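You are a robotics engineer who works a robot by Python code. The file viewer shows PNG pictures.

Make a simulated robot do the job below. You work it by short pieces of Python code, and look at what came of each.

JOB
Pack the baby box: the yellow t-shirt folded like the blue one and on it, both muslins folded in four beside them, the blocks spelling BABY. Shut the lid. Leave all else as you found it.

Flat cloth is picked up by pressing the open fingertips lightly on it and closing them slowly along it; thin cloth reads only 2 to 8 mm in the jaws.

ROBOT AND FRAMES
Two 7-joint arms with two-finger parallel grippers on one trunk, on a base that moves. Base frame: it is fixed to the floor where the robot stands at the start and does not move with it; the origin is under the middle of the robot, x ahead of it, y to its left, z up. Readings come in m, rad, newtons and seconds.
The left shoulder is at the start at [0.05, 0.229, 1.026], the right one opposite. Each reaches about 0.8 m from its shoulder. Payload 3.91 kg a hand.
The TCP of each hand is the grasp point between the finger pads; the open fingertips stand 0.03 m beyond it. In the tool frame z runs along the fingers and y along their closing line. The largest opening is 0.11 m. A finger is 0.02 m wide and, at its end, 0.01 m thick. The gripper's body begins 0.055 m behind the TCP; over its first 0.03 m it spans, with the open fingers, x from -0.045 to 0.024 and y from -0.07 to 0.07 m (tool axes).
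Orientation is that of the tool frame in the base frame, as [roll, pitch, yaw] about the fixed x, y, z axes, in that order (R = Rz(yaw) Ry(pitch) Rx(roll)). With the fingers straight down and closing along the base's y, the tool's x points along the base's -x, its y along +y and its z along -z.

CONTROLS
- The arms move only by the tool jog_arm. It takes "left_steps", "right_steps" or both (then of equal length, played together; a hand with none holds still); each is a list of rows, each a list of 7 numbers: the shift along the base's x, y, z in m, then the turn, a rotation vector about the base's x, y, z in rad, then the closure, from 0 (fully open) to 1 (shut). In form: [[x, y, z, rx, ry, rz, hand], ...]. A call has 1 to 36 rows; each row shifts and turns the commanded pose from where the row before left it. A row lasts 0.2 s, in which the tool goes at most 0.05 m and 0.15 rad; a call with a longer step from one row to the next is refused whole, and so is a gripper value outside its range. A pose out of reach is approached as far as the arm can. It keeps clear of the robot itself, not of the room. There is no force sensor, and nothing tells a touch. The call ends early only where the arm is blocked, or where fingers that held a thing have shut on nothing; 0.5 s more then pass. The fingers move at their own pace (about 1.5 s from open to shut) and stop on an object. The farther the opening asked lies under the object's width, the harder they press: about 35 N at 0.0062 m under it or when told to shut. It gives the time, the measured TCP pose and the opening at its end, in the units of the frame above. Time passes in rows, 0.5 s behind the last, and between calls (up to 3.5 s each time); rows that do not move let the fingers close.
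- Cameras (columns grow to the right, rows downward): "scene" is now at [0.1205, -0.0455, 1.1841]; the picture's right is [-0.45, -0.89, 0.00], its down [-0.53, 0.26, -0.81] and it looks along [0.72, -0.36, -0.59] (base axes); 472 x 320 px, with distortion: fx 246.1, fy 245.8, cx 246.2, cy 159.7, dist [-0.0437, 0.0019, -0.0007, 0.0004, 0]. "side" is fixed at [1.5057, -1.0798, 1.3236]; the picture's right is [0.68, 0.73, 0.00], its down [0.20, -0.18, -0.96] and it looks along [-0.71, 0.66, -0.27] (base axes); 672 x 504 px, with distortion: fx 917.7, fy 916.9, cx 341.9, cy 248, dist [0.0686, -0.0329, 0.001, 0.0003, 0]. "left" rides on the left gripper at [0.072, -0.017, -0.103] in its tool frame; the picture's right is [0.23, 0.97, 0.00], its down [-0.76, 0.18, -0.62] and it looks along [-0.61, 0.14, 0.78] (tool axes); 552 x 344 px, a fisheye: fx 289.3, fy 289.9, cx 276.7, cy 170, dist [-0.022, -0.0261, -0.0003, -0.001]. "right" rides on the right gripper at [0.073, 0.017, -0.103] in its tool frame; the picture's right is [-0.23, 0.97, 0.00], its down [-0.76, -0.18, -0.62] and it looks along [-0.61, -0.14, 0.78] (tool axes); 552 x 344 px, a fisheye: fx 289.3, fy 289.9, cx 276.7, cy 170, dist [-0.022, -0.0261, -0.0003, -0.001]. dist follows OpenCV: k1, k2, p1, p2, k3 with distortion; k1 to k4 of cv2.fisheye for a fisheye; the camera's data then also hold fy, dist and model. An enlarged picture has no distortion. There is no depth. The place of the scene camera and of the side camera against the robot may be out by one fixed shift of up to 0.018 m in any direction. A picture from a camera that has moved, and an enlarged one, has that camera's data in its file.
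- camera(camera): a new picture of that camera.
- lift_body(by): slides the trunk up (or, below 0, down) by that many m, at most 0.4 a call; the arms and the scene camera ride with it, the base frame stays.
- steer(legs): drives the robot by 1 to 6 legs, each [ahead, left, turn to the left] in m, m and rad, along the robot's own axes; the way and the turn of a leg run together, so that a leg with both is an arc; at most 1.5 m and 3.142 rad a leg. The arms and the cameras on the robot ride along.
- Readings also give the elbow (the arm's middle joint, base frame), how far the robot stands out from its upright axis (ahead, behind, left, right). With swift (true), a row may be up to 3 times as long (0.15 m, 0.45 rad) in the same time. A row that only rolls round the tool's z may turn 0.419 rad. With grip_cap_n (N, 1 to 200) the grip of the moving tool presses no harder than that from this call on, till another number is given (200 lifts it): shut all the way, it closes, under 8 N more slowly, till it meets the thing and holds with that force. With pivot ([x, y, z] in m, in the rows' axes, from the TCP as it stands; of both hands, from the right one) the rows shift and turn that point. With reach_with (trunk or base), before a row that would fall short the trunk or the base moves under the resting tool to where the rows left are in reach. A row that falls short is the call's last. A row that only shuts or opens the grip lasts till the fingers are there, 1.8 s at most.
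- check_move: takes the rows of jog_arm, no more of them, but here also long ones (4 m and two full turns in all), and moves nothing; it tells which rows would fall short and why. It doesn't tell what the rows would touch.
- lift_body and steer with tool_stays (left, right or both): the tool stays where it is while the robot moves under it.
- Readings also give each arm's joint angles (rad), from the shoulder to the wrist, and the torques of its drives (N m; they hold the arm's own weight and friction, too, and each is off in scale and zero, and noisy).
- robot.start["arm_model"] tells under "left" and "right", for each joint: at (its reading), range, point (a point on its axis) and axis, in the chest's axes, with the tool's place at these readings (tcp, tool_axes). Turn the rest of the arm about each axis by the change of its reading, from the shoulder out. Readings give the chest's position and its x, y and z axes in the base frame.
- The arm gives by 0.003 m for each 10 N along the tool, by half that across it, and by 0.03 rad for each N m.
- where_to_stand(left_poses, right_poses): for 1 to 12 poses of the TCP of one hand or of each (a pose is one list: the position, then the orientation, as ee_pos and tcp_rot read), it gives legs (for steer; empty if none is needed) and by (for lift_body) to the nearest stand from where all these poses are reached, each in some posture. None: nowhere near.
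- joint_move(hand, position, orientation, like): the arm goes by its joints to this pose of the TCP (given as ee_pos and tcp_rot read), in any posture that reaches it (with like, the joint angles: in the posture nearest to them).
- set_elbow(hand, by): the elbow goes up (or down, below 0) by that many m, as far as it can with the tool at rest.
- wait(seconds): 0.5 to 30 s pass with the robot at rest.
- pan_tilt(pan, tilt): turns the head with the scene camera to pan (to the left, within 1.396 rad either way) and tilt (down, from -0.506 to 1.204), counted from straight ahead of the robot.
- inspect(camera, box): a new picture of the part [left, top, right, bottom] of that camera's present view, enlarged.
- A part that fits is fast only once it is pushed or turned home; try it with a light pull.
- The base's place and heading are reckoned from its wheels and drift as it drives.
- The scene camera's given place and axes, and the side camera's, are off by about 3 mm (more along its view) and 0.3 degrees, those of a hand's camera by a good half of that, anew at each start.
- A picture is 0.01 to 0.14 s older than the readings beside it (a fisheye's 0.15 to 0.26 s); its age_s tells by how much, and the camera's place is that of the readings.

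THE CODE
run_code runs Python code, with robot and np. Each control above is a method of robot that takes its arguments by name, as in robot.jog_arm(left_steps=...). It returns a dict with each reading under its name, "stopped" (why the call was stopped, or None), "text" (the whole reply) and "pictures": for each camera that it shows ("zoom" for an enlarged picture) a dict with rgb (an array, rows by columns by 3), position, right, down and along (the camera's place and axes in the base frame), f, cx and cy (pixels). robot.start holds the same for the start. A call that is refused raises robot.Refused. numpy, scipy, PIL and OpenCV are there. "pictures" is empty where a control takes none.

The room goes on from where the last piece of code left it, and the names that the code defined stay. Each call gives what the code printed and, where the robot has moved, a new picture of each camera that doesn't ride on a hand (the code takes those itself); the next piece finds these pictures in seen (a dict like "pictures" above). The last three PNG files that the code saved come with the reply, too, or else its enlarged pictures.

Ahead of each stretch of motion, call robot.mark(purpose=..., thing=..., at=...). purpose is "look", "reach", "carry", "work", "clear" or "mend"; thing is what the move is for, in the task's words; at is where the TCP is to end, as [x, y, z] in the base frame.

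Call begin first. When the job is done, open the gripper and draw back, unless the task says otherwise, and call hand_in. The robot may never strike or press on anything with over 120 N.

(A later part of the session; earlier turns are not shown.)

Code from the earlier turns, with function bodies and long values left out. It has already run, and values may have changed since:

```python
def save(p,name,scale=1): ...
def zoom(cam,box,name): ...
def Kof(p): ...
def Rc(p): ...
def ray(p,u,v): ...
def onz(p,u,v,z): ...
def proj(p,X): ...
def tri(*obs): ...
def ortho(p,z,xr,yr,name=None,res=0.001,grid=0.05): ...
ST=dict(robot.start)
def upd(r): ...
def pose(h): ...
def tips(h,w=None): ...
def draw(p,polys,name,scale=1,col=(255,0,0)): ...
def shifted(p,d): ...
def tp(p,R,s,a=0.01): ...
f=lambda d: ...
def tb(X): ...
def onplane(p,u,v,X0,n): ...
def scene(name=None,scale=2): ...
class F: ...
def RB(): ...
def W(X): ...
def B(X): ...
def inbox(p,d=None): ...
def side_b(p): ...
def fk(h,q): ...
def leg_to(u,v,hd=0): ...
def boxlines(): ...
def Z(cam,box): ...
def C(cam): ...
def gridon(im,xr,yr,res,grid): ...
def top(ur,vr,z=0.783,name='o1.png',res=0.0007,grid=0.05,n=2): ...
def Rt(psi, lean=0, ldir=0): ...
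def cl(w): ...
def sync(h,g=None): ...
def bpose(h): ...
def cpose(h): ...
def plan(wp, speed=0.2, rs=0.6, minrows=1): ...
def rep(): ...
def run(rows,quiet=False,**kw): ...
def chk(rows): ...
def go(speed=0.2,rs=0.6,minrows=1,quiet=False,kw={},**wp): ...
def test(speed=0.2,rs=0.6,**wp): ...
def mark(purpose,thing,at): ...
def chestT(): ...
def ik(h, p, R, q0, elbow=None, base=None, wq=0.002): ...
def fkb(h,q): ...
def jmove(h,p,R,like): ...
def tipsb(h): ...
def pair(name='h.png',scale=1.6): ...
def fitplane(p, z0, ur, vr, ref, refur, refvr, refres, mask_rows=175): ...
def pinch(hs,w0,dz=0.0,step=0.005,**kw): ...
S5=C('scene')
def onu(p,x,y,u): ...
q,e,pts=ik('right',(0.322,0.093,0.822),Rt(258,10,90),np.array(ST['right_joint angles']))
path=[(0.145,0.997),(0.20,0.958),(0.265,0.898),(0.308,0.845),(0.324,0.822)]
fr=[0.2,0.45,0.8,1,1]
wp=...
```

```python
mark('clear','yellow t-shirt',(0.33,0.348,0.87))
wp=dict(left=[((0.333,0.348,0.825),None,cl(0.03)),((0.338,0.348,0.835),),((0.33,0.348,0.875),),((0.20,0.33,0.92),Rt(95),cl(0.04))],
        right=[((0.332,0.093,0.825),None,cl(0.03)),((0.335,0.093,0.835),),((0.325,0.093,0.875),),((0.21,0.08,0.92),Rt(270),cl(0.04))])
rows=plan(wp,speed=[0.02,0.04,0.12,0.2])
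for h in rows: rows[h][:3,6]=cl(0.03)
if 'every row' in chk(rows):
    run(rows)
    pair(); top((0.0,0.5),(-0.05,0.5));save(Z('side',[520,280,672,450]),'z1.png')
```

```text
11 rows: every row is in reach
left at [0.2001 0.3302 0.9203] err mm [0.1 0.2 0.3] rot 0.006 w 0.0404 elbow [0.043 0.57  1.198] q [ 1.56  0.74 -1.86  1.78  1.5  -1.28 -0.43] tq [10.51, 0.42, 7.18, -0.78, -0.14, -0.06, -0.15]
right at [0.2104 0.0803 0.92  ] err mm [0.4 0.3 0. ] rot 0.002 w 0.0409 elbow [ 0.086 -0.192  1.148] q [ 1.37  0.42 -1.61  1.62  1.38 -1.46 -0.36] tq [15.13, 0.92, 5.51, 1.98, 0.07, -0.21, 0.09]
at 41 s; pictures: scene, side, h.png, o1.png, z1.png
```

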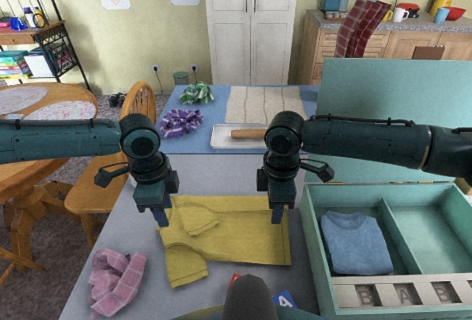

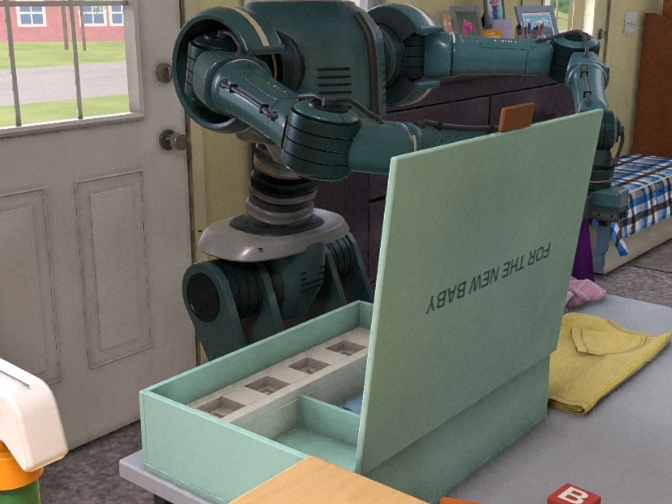

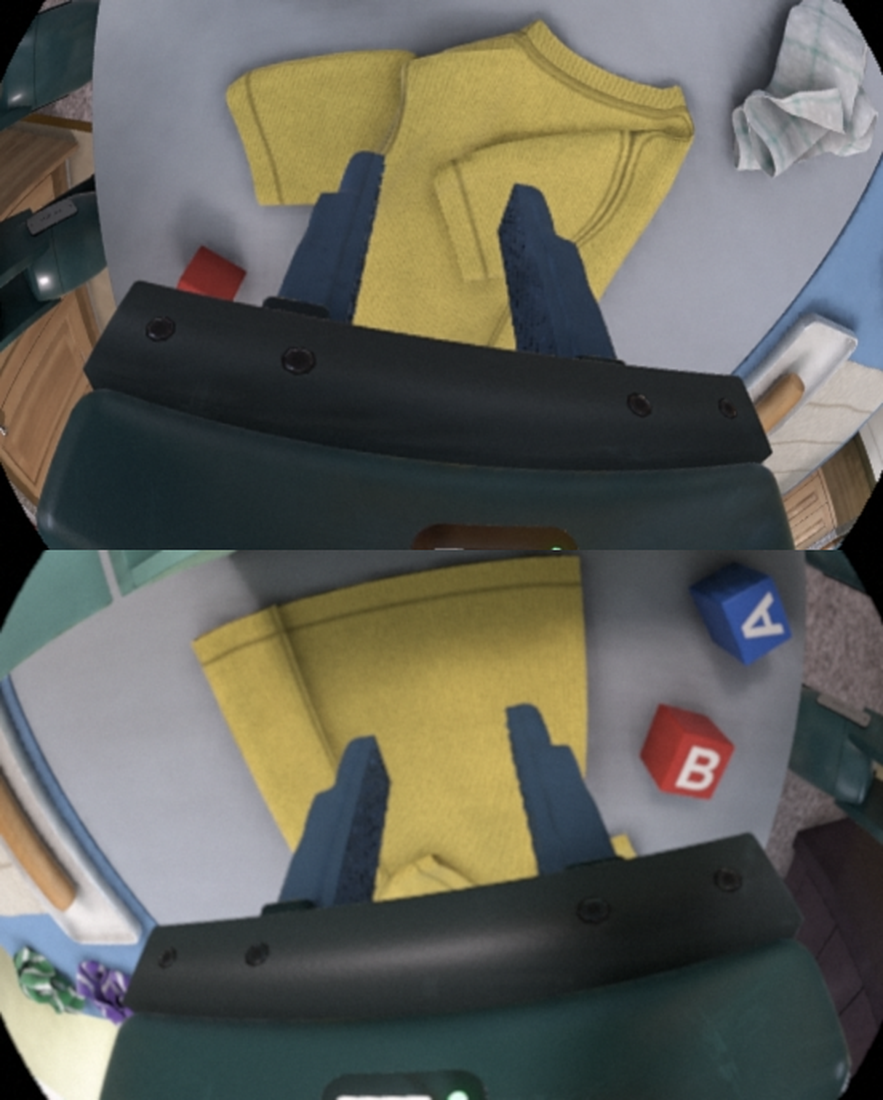

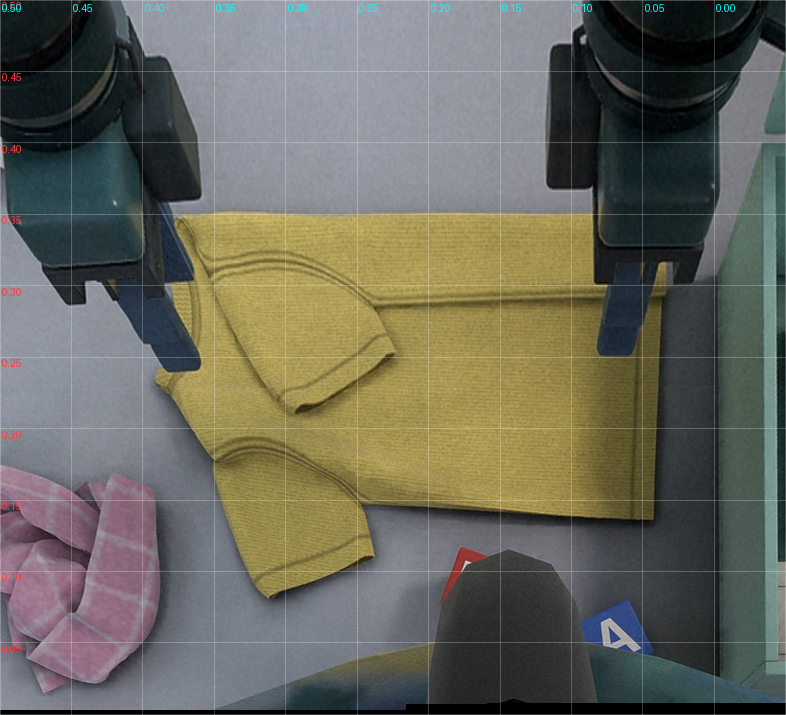

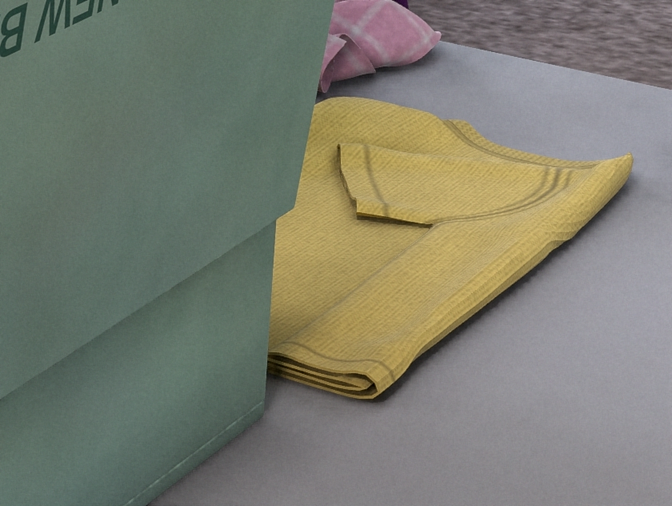

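```python
def pinch2(dirs,w0,step=0.005,wend=0.005,**kw):
    # dirs: {hand: box-frame vector toward the finger that is to stay put (or zeros)}
    ws=list(np.arange(w0-step,0.0115,-step))+[0.0]; rows={}
    for h,d in dirs.items():
        d=RB()@np.array(d,float); prev=w0; rr=[]
        for w in ws:
            we=max(w,wend); rr.append(list(d*(prev-we)/2)+[0,0,0,cl(w)]); prev=we
        rr.append([0,0,0,0,0,0,1.]); rows[h]=np.array(rr)
    return run(rows,**kw)
mark('reach','yellow t-shirt',(0.113,0.290,0.811))
w0=0.029
go(left=[((0.125,0.295,0.86),Rt(108),cl(w0)),((0.113,0.290,0.825),Rt(111)),((0.113,0.290,0.811),)],
   right=[((0.165,0.067,0.86),Rt(270),cl(w0)),((0.159,0.066,0.825),),((0.159,0.066,0.811),)],speed=[0.15,0.1,0.04])
pair();
```

```text
left at [0.1131 0.2901 0.813 ] err mm [0.1 0.1 2. ] rot 0.002 w 0.0288 elbow [0.048 0.551 1.137] q [ 1.33  0.66 -1.98  1.92  1.17 -1.13  0.19] tq [7.61, 0.13, 5.16, 0.0, -0.32, 0.15, -0.18]
right at [0.1595 0.0658 0.8133] err mm [ 0.5 -0.2  2.3] rot 0.005 w 0.0291 elbow [ 0.066 -0.203  1.097] q [ 1.19  0.46 -1.75  1.68  1.18 -1.28 -0.27] tq [11.48, -0.48, 3.55, 3.44, 0.24, 0.21, 0.11]
at 44 s; pictures: scene, side, h.png
```

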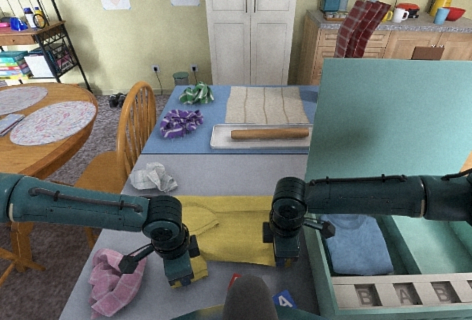

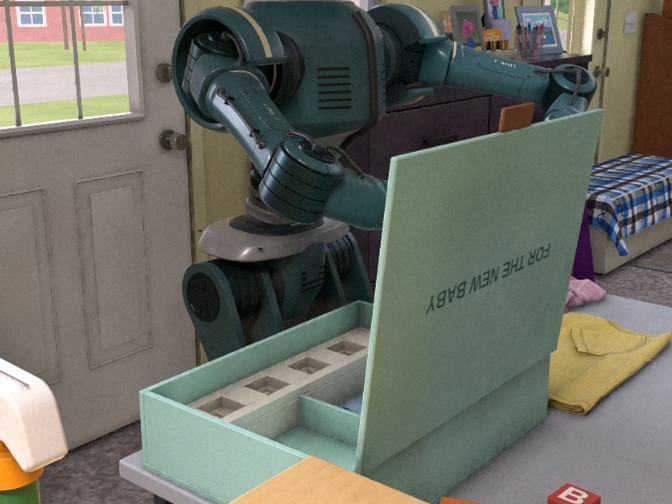

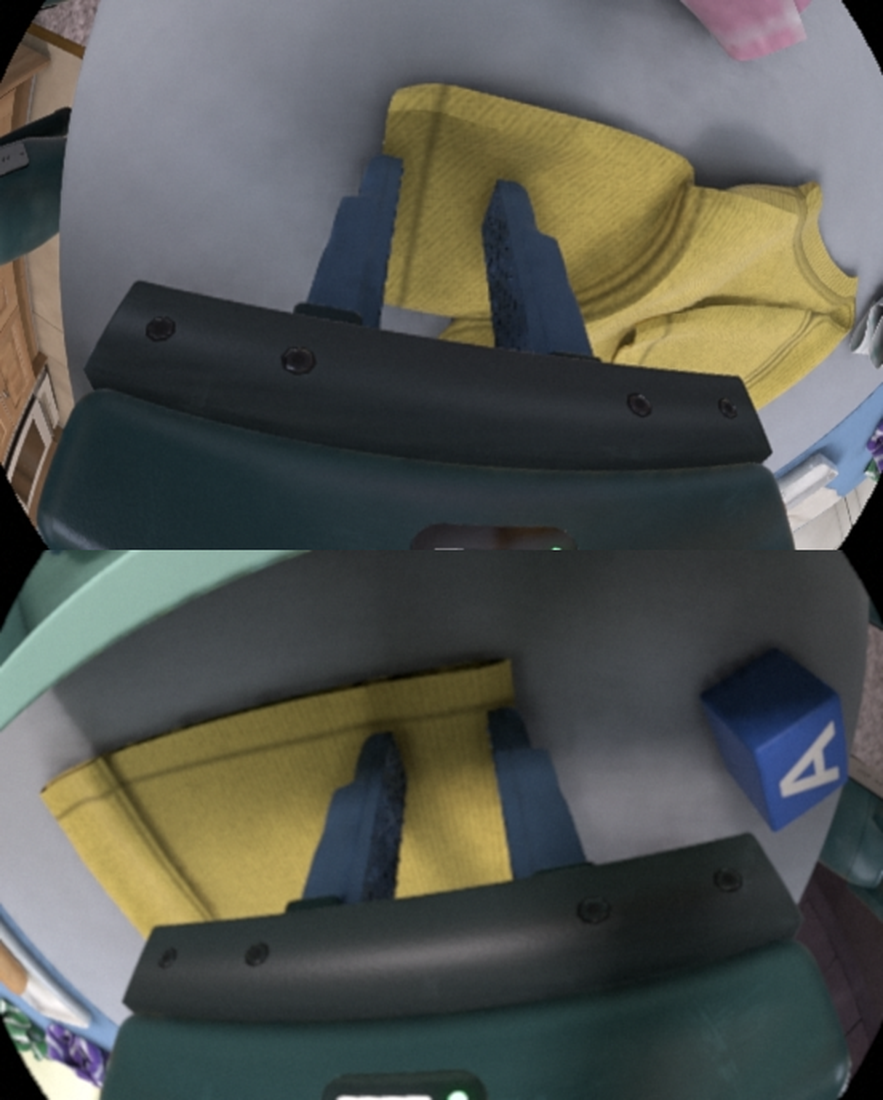

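```python
mark('work','yellow t-shirt',(0.113,0.290,0.811))
pinch2({'left':(0,0,0),'right':(1,0,0)},w0)
pair();
```

```text
left at [0.1126 0.2894 0.8131] err mm [-0.4 -0.6  2.1] rot 0.003 w 0.0034 elbow [0.048 0.551 1.137] q [ 1.33  0.66 -1.98  1.92  1.16 -1.13  0.19] tq [7.78, 0.61, 4.77, 0.38, -0.31, 0.23, -0.17]
right at [0.1699 0.0669 0.8137] err mm [-1.1  0.9  2.7] rot 0.004 w 0.0034 elbow [ 0.068 -0.199  1.097] q [ 1.2   0.45 -1.74  1.63  1.2  -1.28 -0.3 ] tq [12.78, 0.4, 4.14, 1.53, -0.41, 0.14, 0.03]
at 45 s; pictures: scene, side, h.png
```

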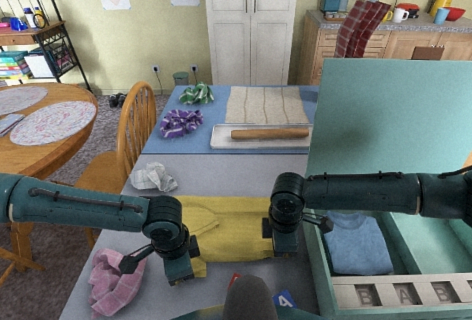

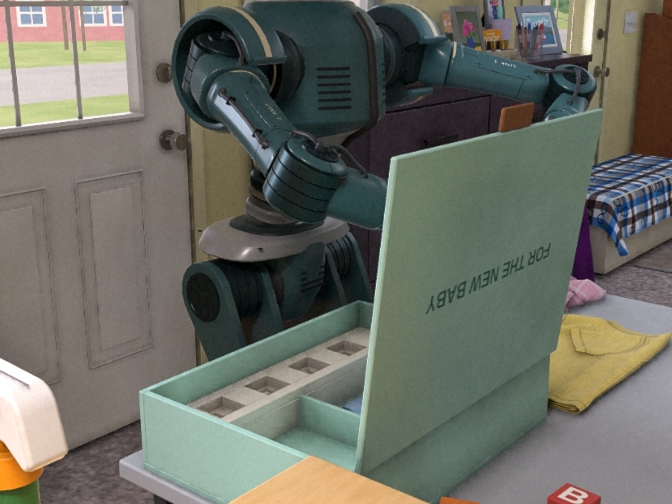

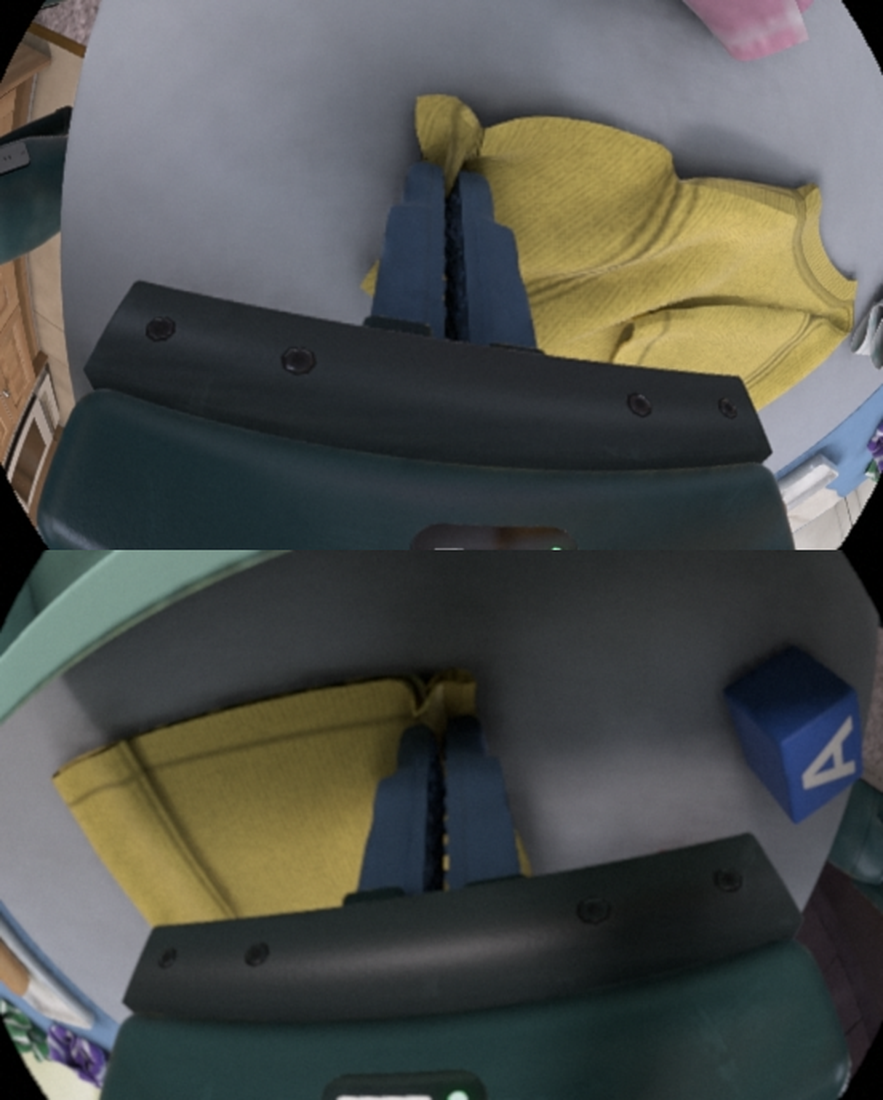

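```python
mark('work','yellow t-shirt',(0.272,0.285,0.835))
go(left=[((0.122,0.288,0.848),Rt(108)),((0.185,0.285,0.885),Rt(95)),((0.24,0.283,0.872),Rt(80)),((0.272,0.283,0.838),Rt(72))],
   right=[((0.172,0.065,0.826),),((0.188,0.064,0.837),),((0.207,0.063,0.835),),((0.219,0.062,0.827),)],speed=0.08)
pair(); top((0.0,0.5),(-0.05,0.5));save(Z('side',[520,280,672,450]),'z1.png')
```

```text
left at [0.272  0.2831 0.8384] err mm [0.  0.1 0.4] rot 0.003 w 0.0032 elbow [0.085 0.486 1.149] q [ 1.4   0.42 -1.88  1.29  1.52 -1.16 -0.98] tq [13.27, 0.5, 6.25, -1.05, -0.21, 0.09, -0.17]
right at [0.2194 0.062  0.8275] err mm [0.4 0.  0.5] rot 0.004 w 0.0032 elbow [ 0.077 -0.186  1.108] q [ 1.24  0.41 -1.7   1.46  1.29 -1.28 -0.46] tq [14.86, 0.49, 4.96, 2.25, -0.11, -0.13, 0.13]
at 48 s; pictures: scene, side, h.png, o1.png, z1.png
```

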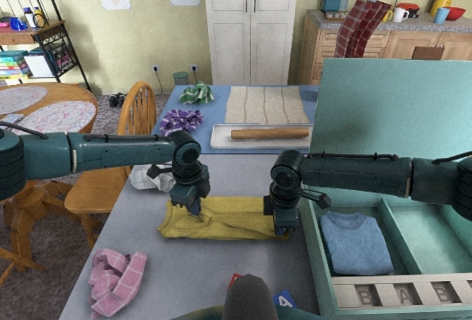

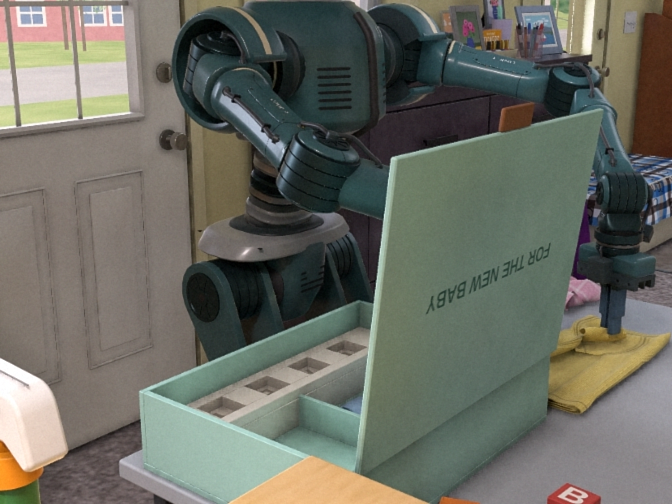

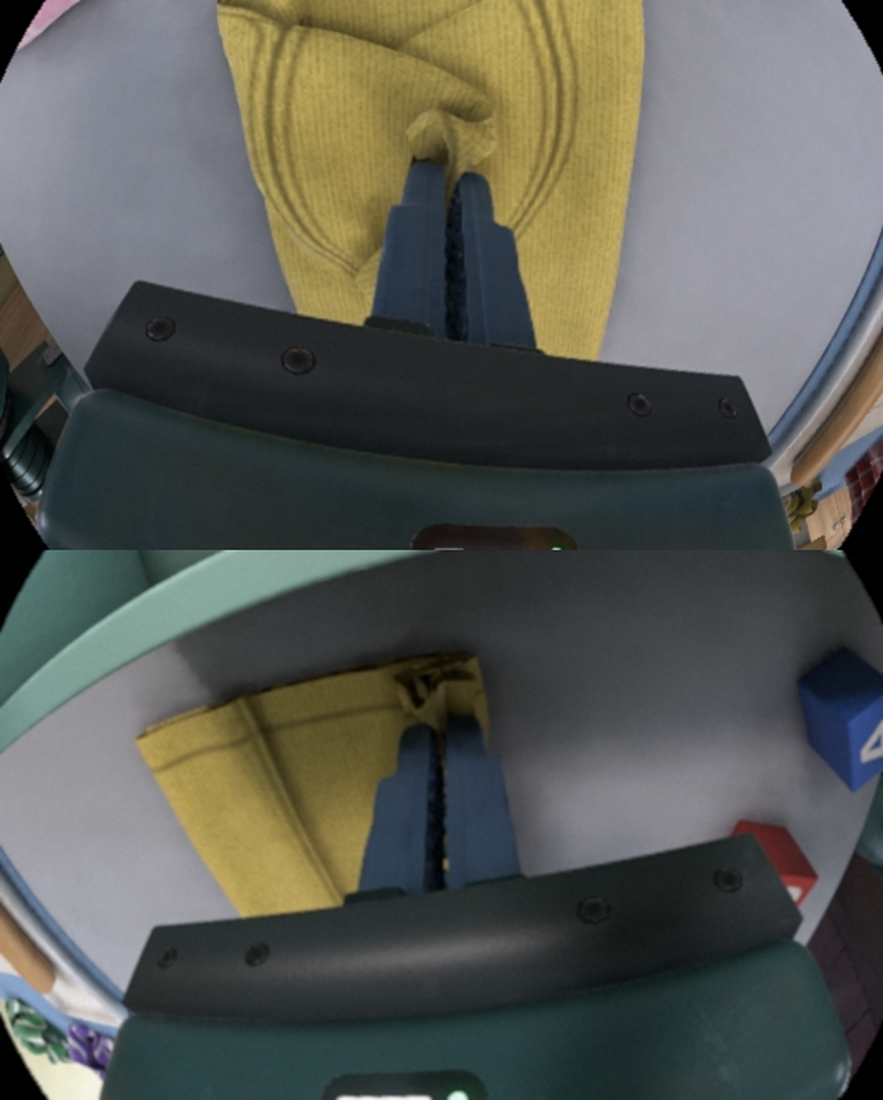

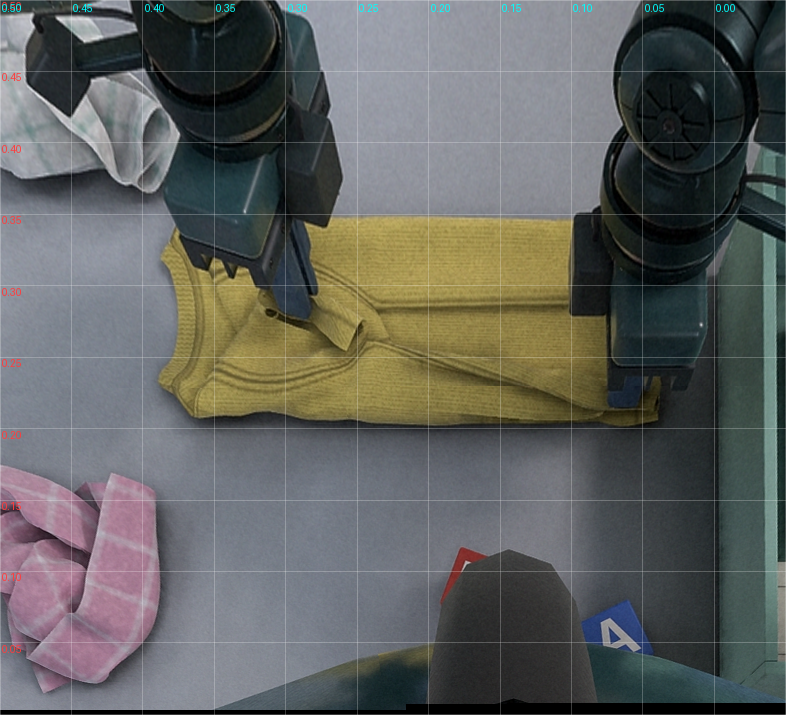

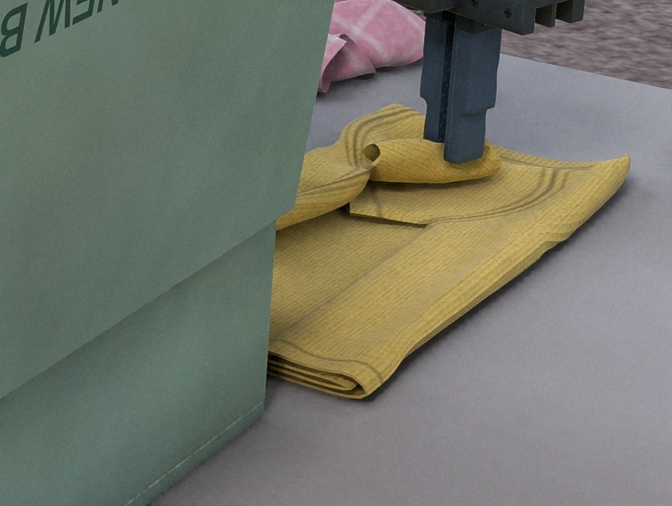

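```python
mark('clear','yellow t-shirt',(0.29,0.277,0.838))
dl=RB()@np.array([np.cos(np.radians(-18)),np.sin(np.radians(-18)),0]); dr=RB()@np.array([1.,0,0])
rows={h:np.array([list(d*0.005)+[0,0,0,cl(w)] for w in(0.014,0.024,0.034,0.04)]) for h,d in(('left',dl),('right',dr))}
run(rows)
pair(); save(Z('scene',[150,170,310,260]),'z2.png',2);save(Z('side',[520,280,672,450]),'z1.png')
```

```text
left at [0.2905 0.2767 0.8385] err mm [-0.5 -0.2  0.5] rot 0.002 w 0.0399 elbow [0.09  0.47  1.144] q [ 1.38  0.37 -1.86  1.18  1.54 -1.18 -1.04] tq [13.71, 0.52, 6.15, -1.2, -0.27, 0.16, -0.18]
right at [0.2392 0.0622 0.8274] err mm [0.2 0.2 0.4] rot 0.004 w 0.04 elbow [ 0.08  -0.176  1.108] q [ 1.24  0.38 -1.69  1.37  1.3  -1.28 -0.52] tq [15.74, 0.33, 4.63, 2.36, -0.06, -0.04, 0.15]
at 49 s; pictures: scene, side, h.png, z2.png, z1.png
```

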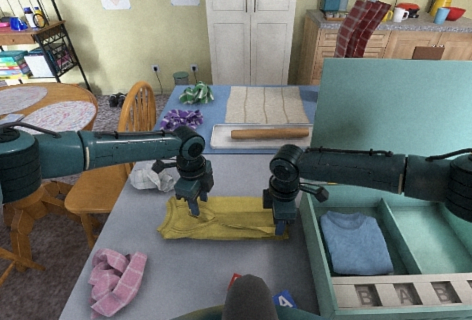

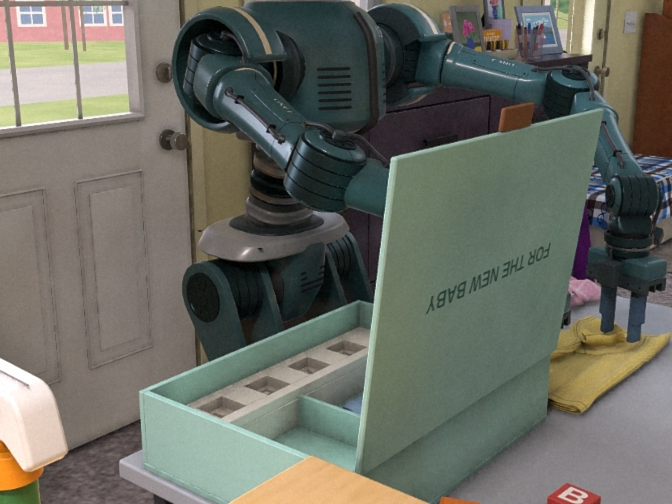

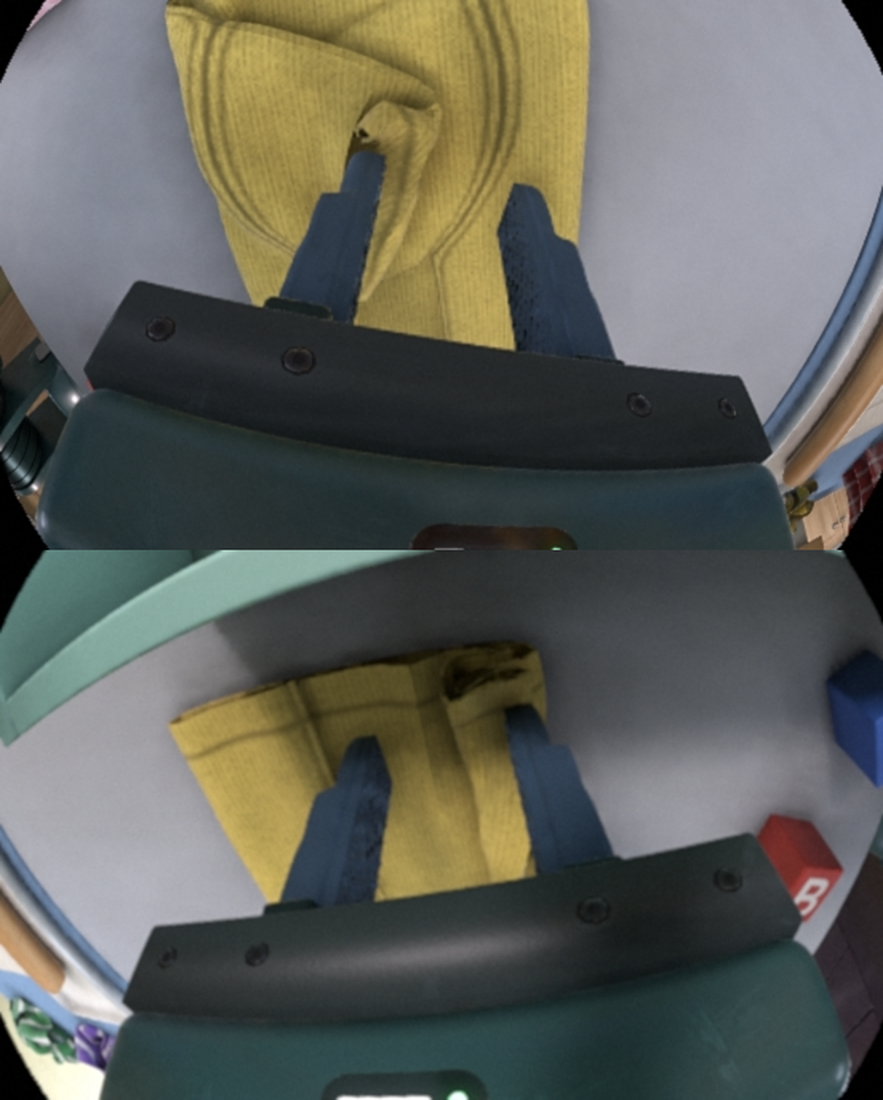

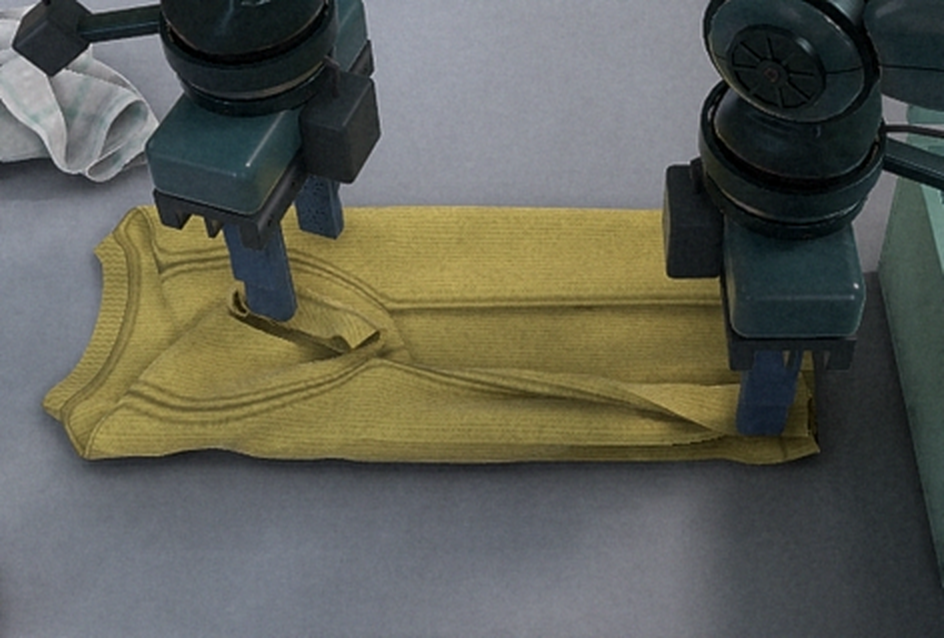

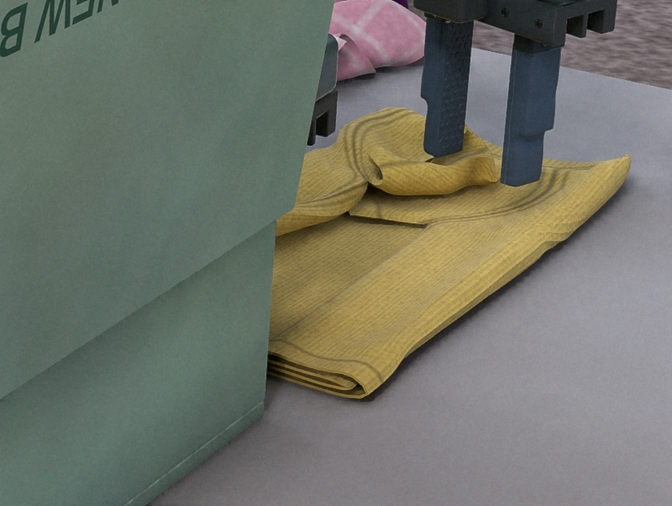

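```python
mark('work','yellow t-shirt',(0.33,0.264,0.86))
go(left=[((0.31,0.270,0.837),),((0.333,0.263,0.838),),((0.335,0.262,0.875),)],right=[((0.258,0.062,0.826),),((0.276,0.063,0.827),),((0.276,0.07,0.875),)],speed=[0.05,0.05,0.1])
pair(); save(Z('scene',[150,170,310,260]),'z2.png',2);save(Z('side',[520,280,672,450]),'z1.png')
```

```text
left at [0.3346 0.262  0.8759] err mm [-0.4  0.   0.9] rot 0.004 w 0.0399 elbow [0.102 0.432 1.152] q [ 1.41  0.24 -1.78  0.93  1.59 -1.27 -1.18] tq [15.1, -0.67, 5.85, -2.24, -0.04, -0.08, -0.23]
right at [0.2764 0.0698 0.8749] err mm [ 0.4 -0.2 -0.1] rot 0.002 w 0.04 elbow [ 0.093 -0.159  1.132] q [ 1.32  0.32 -1.64  1.25  1.39 -1.36 -0.61] tq [17.24, -0.05, 5.35, 1.81, 0.13, -0.21, 0.04]
at 51 s; pictures: scene, side, h.png, z2.png, z1.png
```

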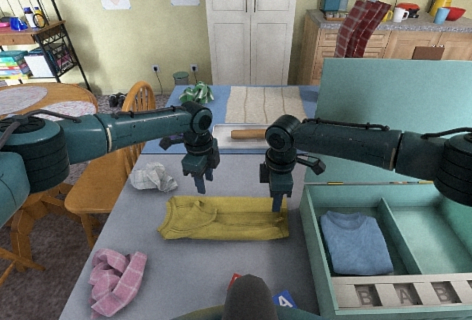

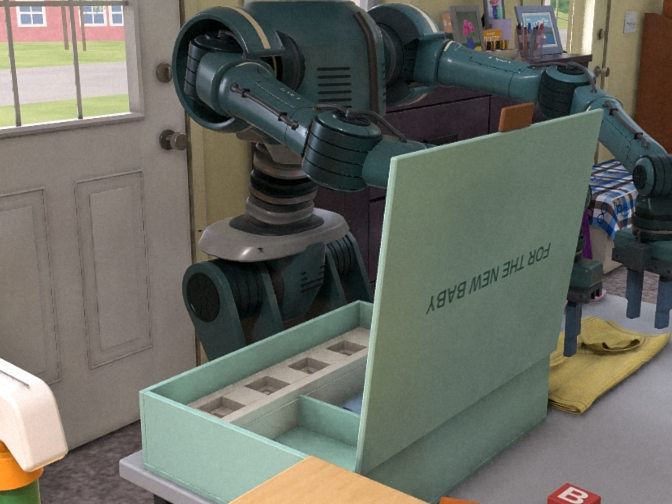

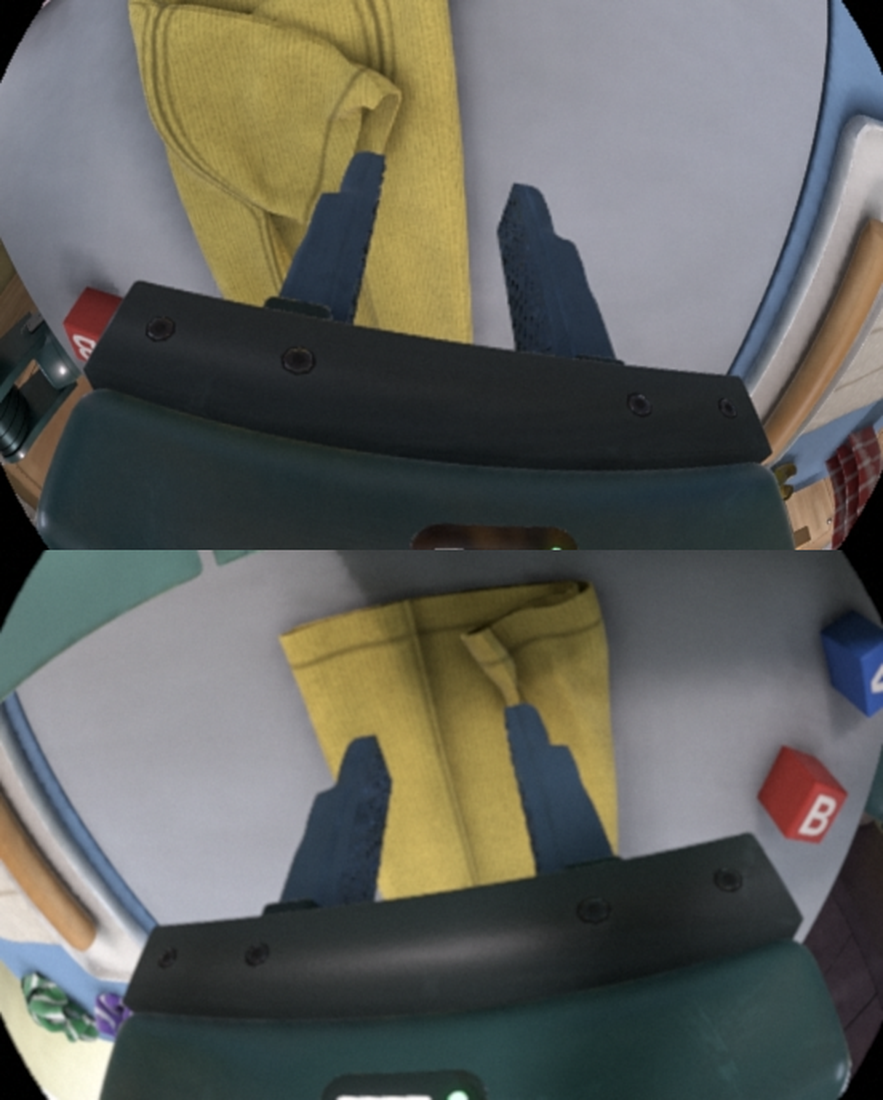

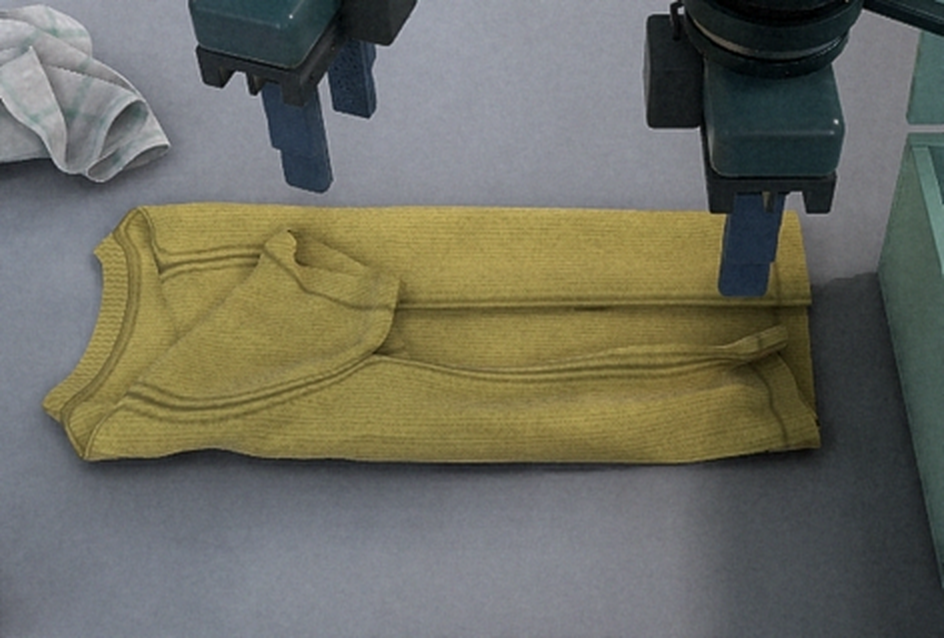

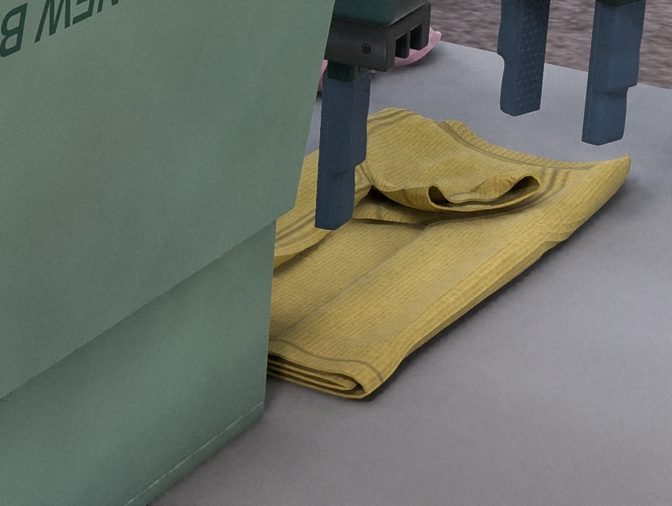

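```python
top((0.15,0.40),(0.0,0.45),z=0.788,res=0.0004,grid=0.02)
wp=dict(right=[((0.24,0.03,0.96),Rt(250),cl(0.04)),((0.14,-0.03,1.0),Rt(215),None),((0.12,-0.04,1.0),Rt(200),None),(None,),(None,)],
        left=[((0.32,0.25,0.89),Rt(76),None),((0.29,0.17,0.89),Rt(84),cl(0.05)),((0.272,0.07,0.865),Rt(90)),((0.272,0.062,0.83),),((0.272,0.062,0.814),)])
test(**wp)
test(right=[((0.2,0.1,0.95),Rt(220)),((0.272,0.245,0.88),Rt(180)),((0.272,0.245,0.82),)],left=[((0.3,0.4,0.95),Rt(90)),((0.2,0.5,1.0),),(None,)])
```

```text
12 rows: every row is in reach
15 rows: every row is in reach
at 51 s; pictures: scene, side, o1.png
```

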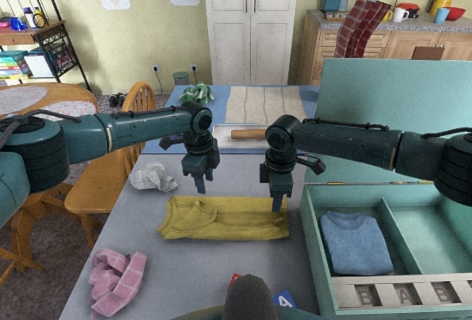

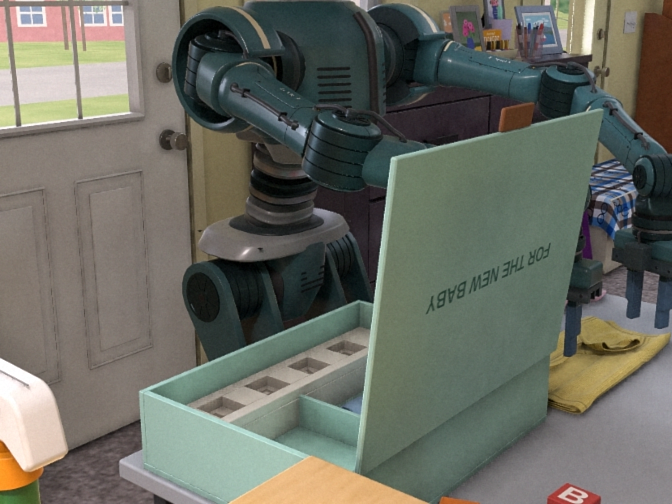

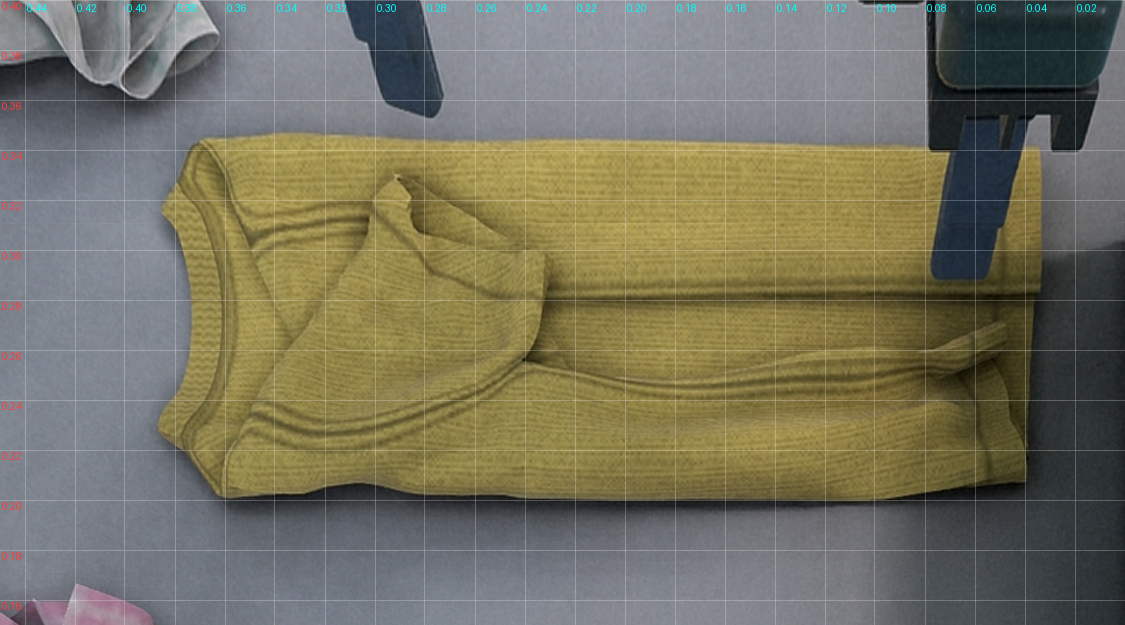

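```python
mark('reach','yellow t-shirt',(0.270,0.060,0.814))
wp=dict(right=[((0.22,0.05,0.93),Rt(250),cl(0.04)),((0.14,0.02,0.96),Rt(220),None),((0.10,0.02,0.96),Rt(195),None),(None,),(None,)],
        left=[((0.32,0.25,0.885),Rt(76),None),((0.29,0.18,0.885),Rt(84),cl(0.05)),((0.270,0.075,0.868),Rt(90)),((0.270,0.060,0.835),),((0.270,0.060,0.814),)])
if 'every row' in test(**wp):
    go(speed=[0.18,0.18,0.18,0.1,0.04],**wp); pair()
```

```text
13 rows: every row is in reach
left at [0.2697 0.0604 0.8155] err mm [-0.3  0.4  1.5] rot 0.006 w 0.0499 elbow [0.073 0.263 1.108] q [ 1.24 -0.31 -1.83  0.52  1.54 -1.23 -0.7 ] tq [11.27, -2.4, 3.41, -1.43, -0.28, 0.04, -0.15]
right at [0.1003 0.02   0.9597] err mm [ 0.3 -0.  -0.3] rot 0.004 w 0.04 elbow [ 0.041 -0.274  1.157] q [ 1.36  0.73 -1.55  2.16  1.38 -1.56  1.17] tq [11.18, 0.79, 4.85, 1.82, 0.0, -0.03, 0.0]
at 55 s; pictures: scene, side, h.png
```

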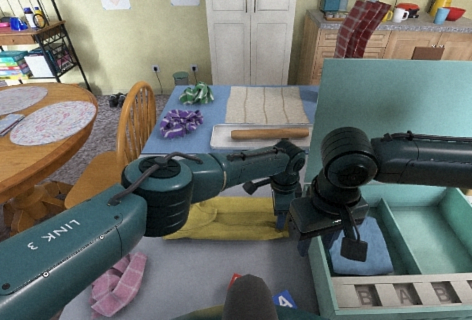

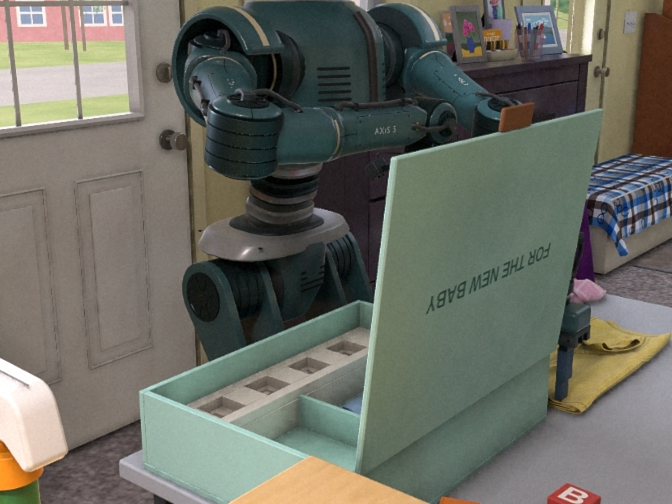

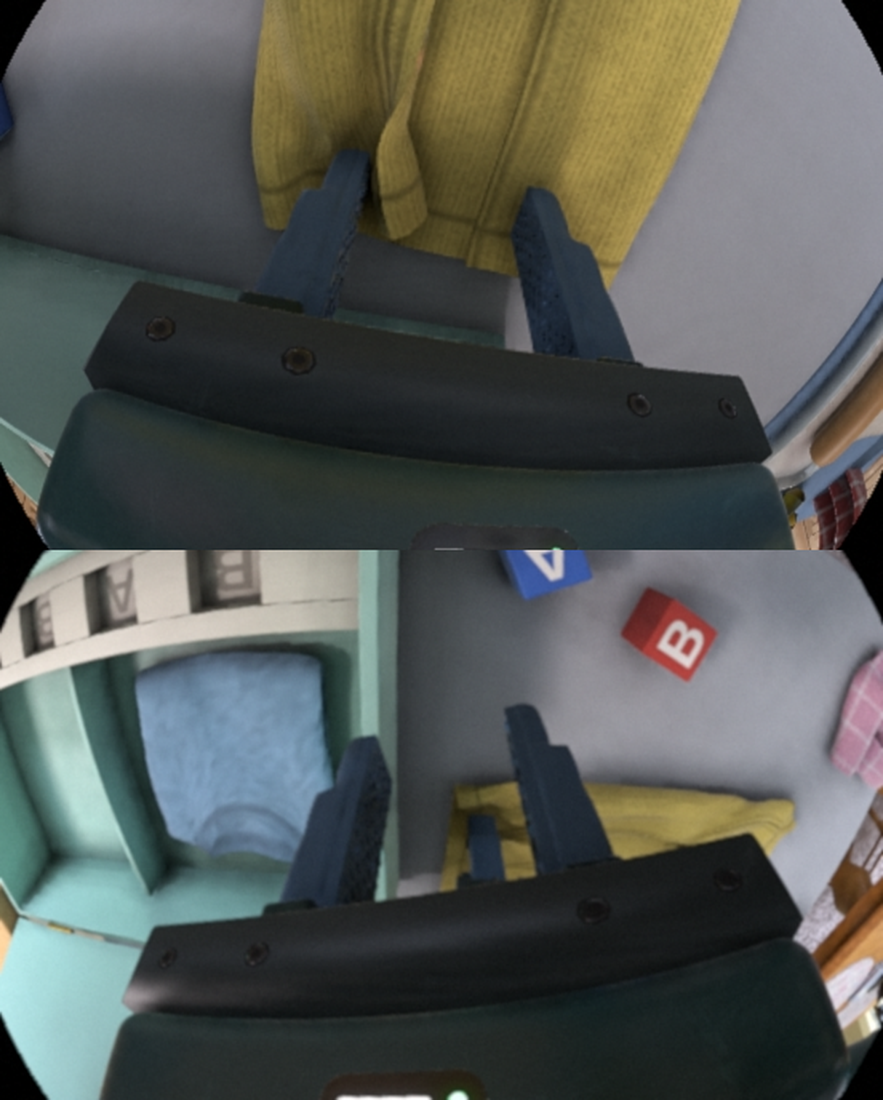

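```python
HR3=C('right')
mark('work','yellow t-shirt',(0.270,0.34,0.865))
ws=[0.044,0.038,0.032,0.026,0.02,0.014,0.0,0.0]
run({'left':np.array([[0,0,-0.0002 if i<6 else 0,0,0,0,cl(w)] for i,w in enumerate(ws)])})
a=C('left')
go(left=[((0.270,0.072,0.85),),((0.270,0.115,0.90),Rt(90,5,90))],speed=0.09)
b=C('left'); c=C('right')
save({'rgb':np.concatenate([a['rgb'],b['rgb'],c['rgb']],0)},'h.png',1.4)
```

```text
left at [0.2706 0.0602 0.8154] err mm [0.6 0.2 2.6] rot 0.005 w 0.0067 elbow [0.072 0.261 1.107] q [ 1.24 -0.31 -1.82  0.5   1.54 -1.23 -0.72] tq [10.8, -1.91, 2.44, -1.61, -0.16, 0.0, -0.2]
right at [0.1001 0.0199 0.9598] err mm [ 0.1 -0.1 -0.2] rot 0.004 w 0.04 elbow [ 0.04  -0.275  1.157] q [ 1.36  0.73 -1.55  2.17  1.38 -1.56  1.17] tq [11.51, 0.99, 4.94, 1.78, 0.09, -0.15, 0.09]
left at [0.2698 0.1154 0.9006] err mm [-0.2  0.4  0.6] rot 0.002 w 0.0066 elbow [0.108 0.376 1.161] q [ 1.44  0.06 -1.76  1.1   1.59 -1.26 -0.53] tq [13.26, -1.12, 6.14, -1.82, 0.05, -0.04, -0.16]
right at [0.1003 0.0198 0.9596] err mm [ 0.3 -0.2 -0.4] rot 0.004 w 0.04 elbow [ 0.04  -0.275  1.157] q [ 1.36  0.73 -1.55  2.17  1.38 -1.56  1.17] tq [11.55, 0.38, 4.75, 2.32, 0.08, -0.13, 0.08]
at 65 s; pictures: scene, side, h.png
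```

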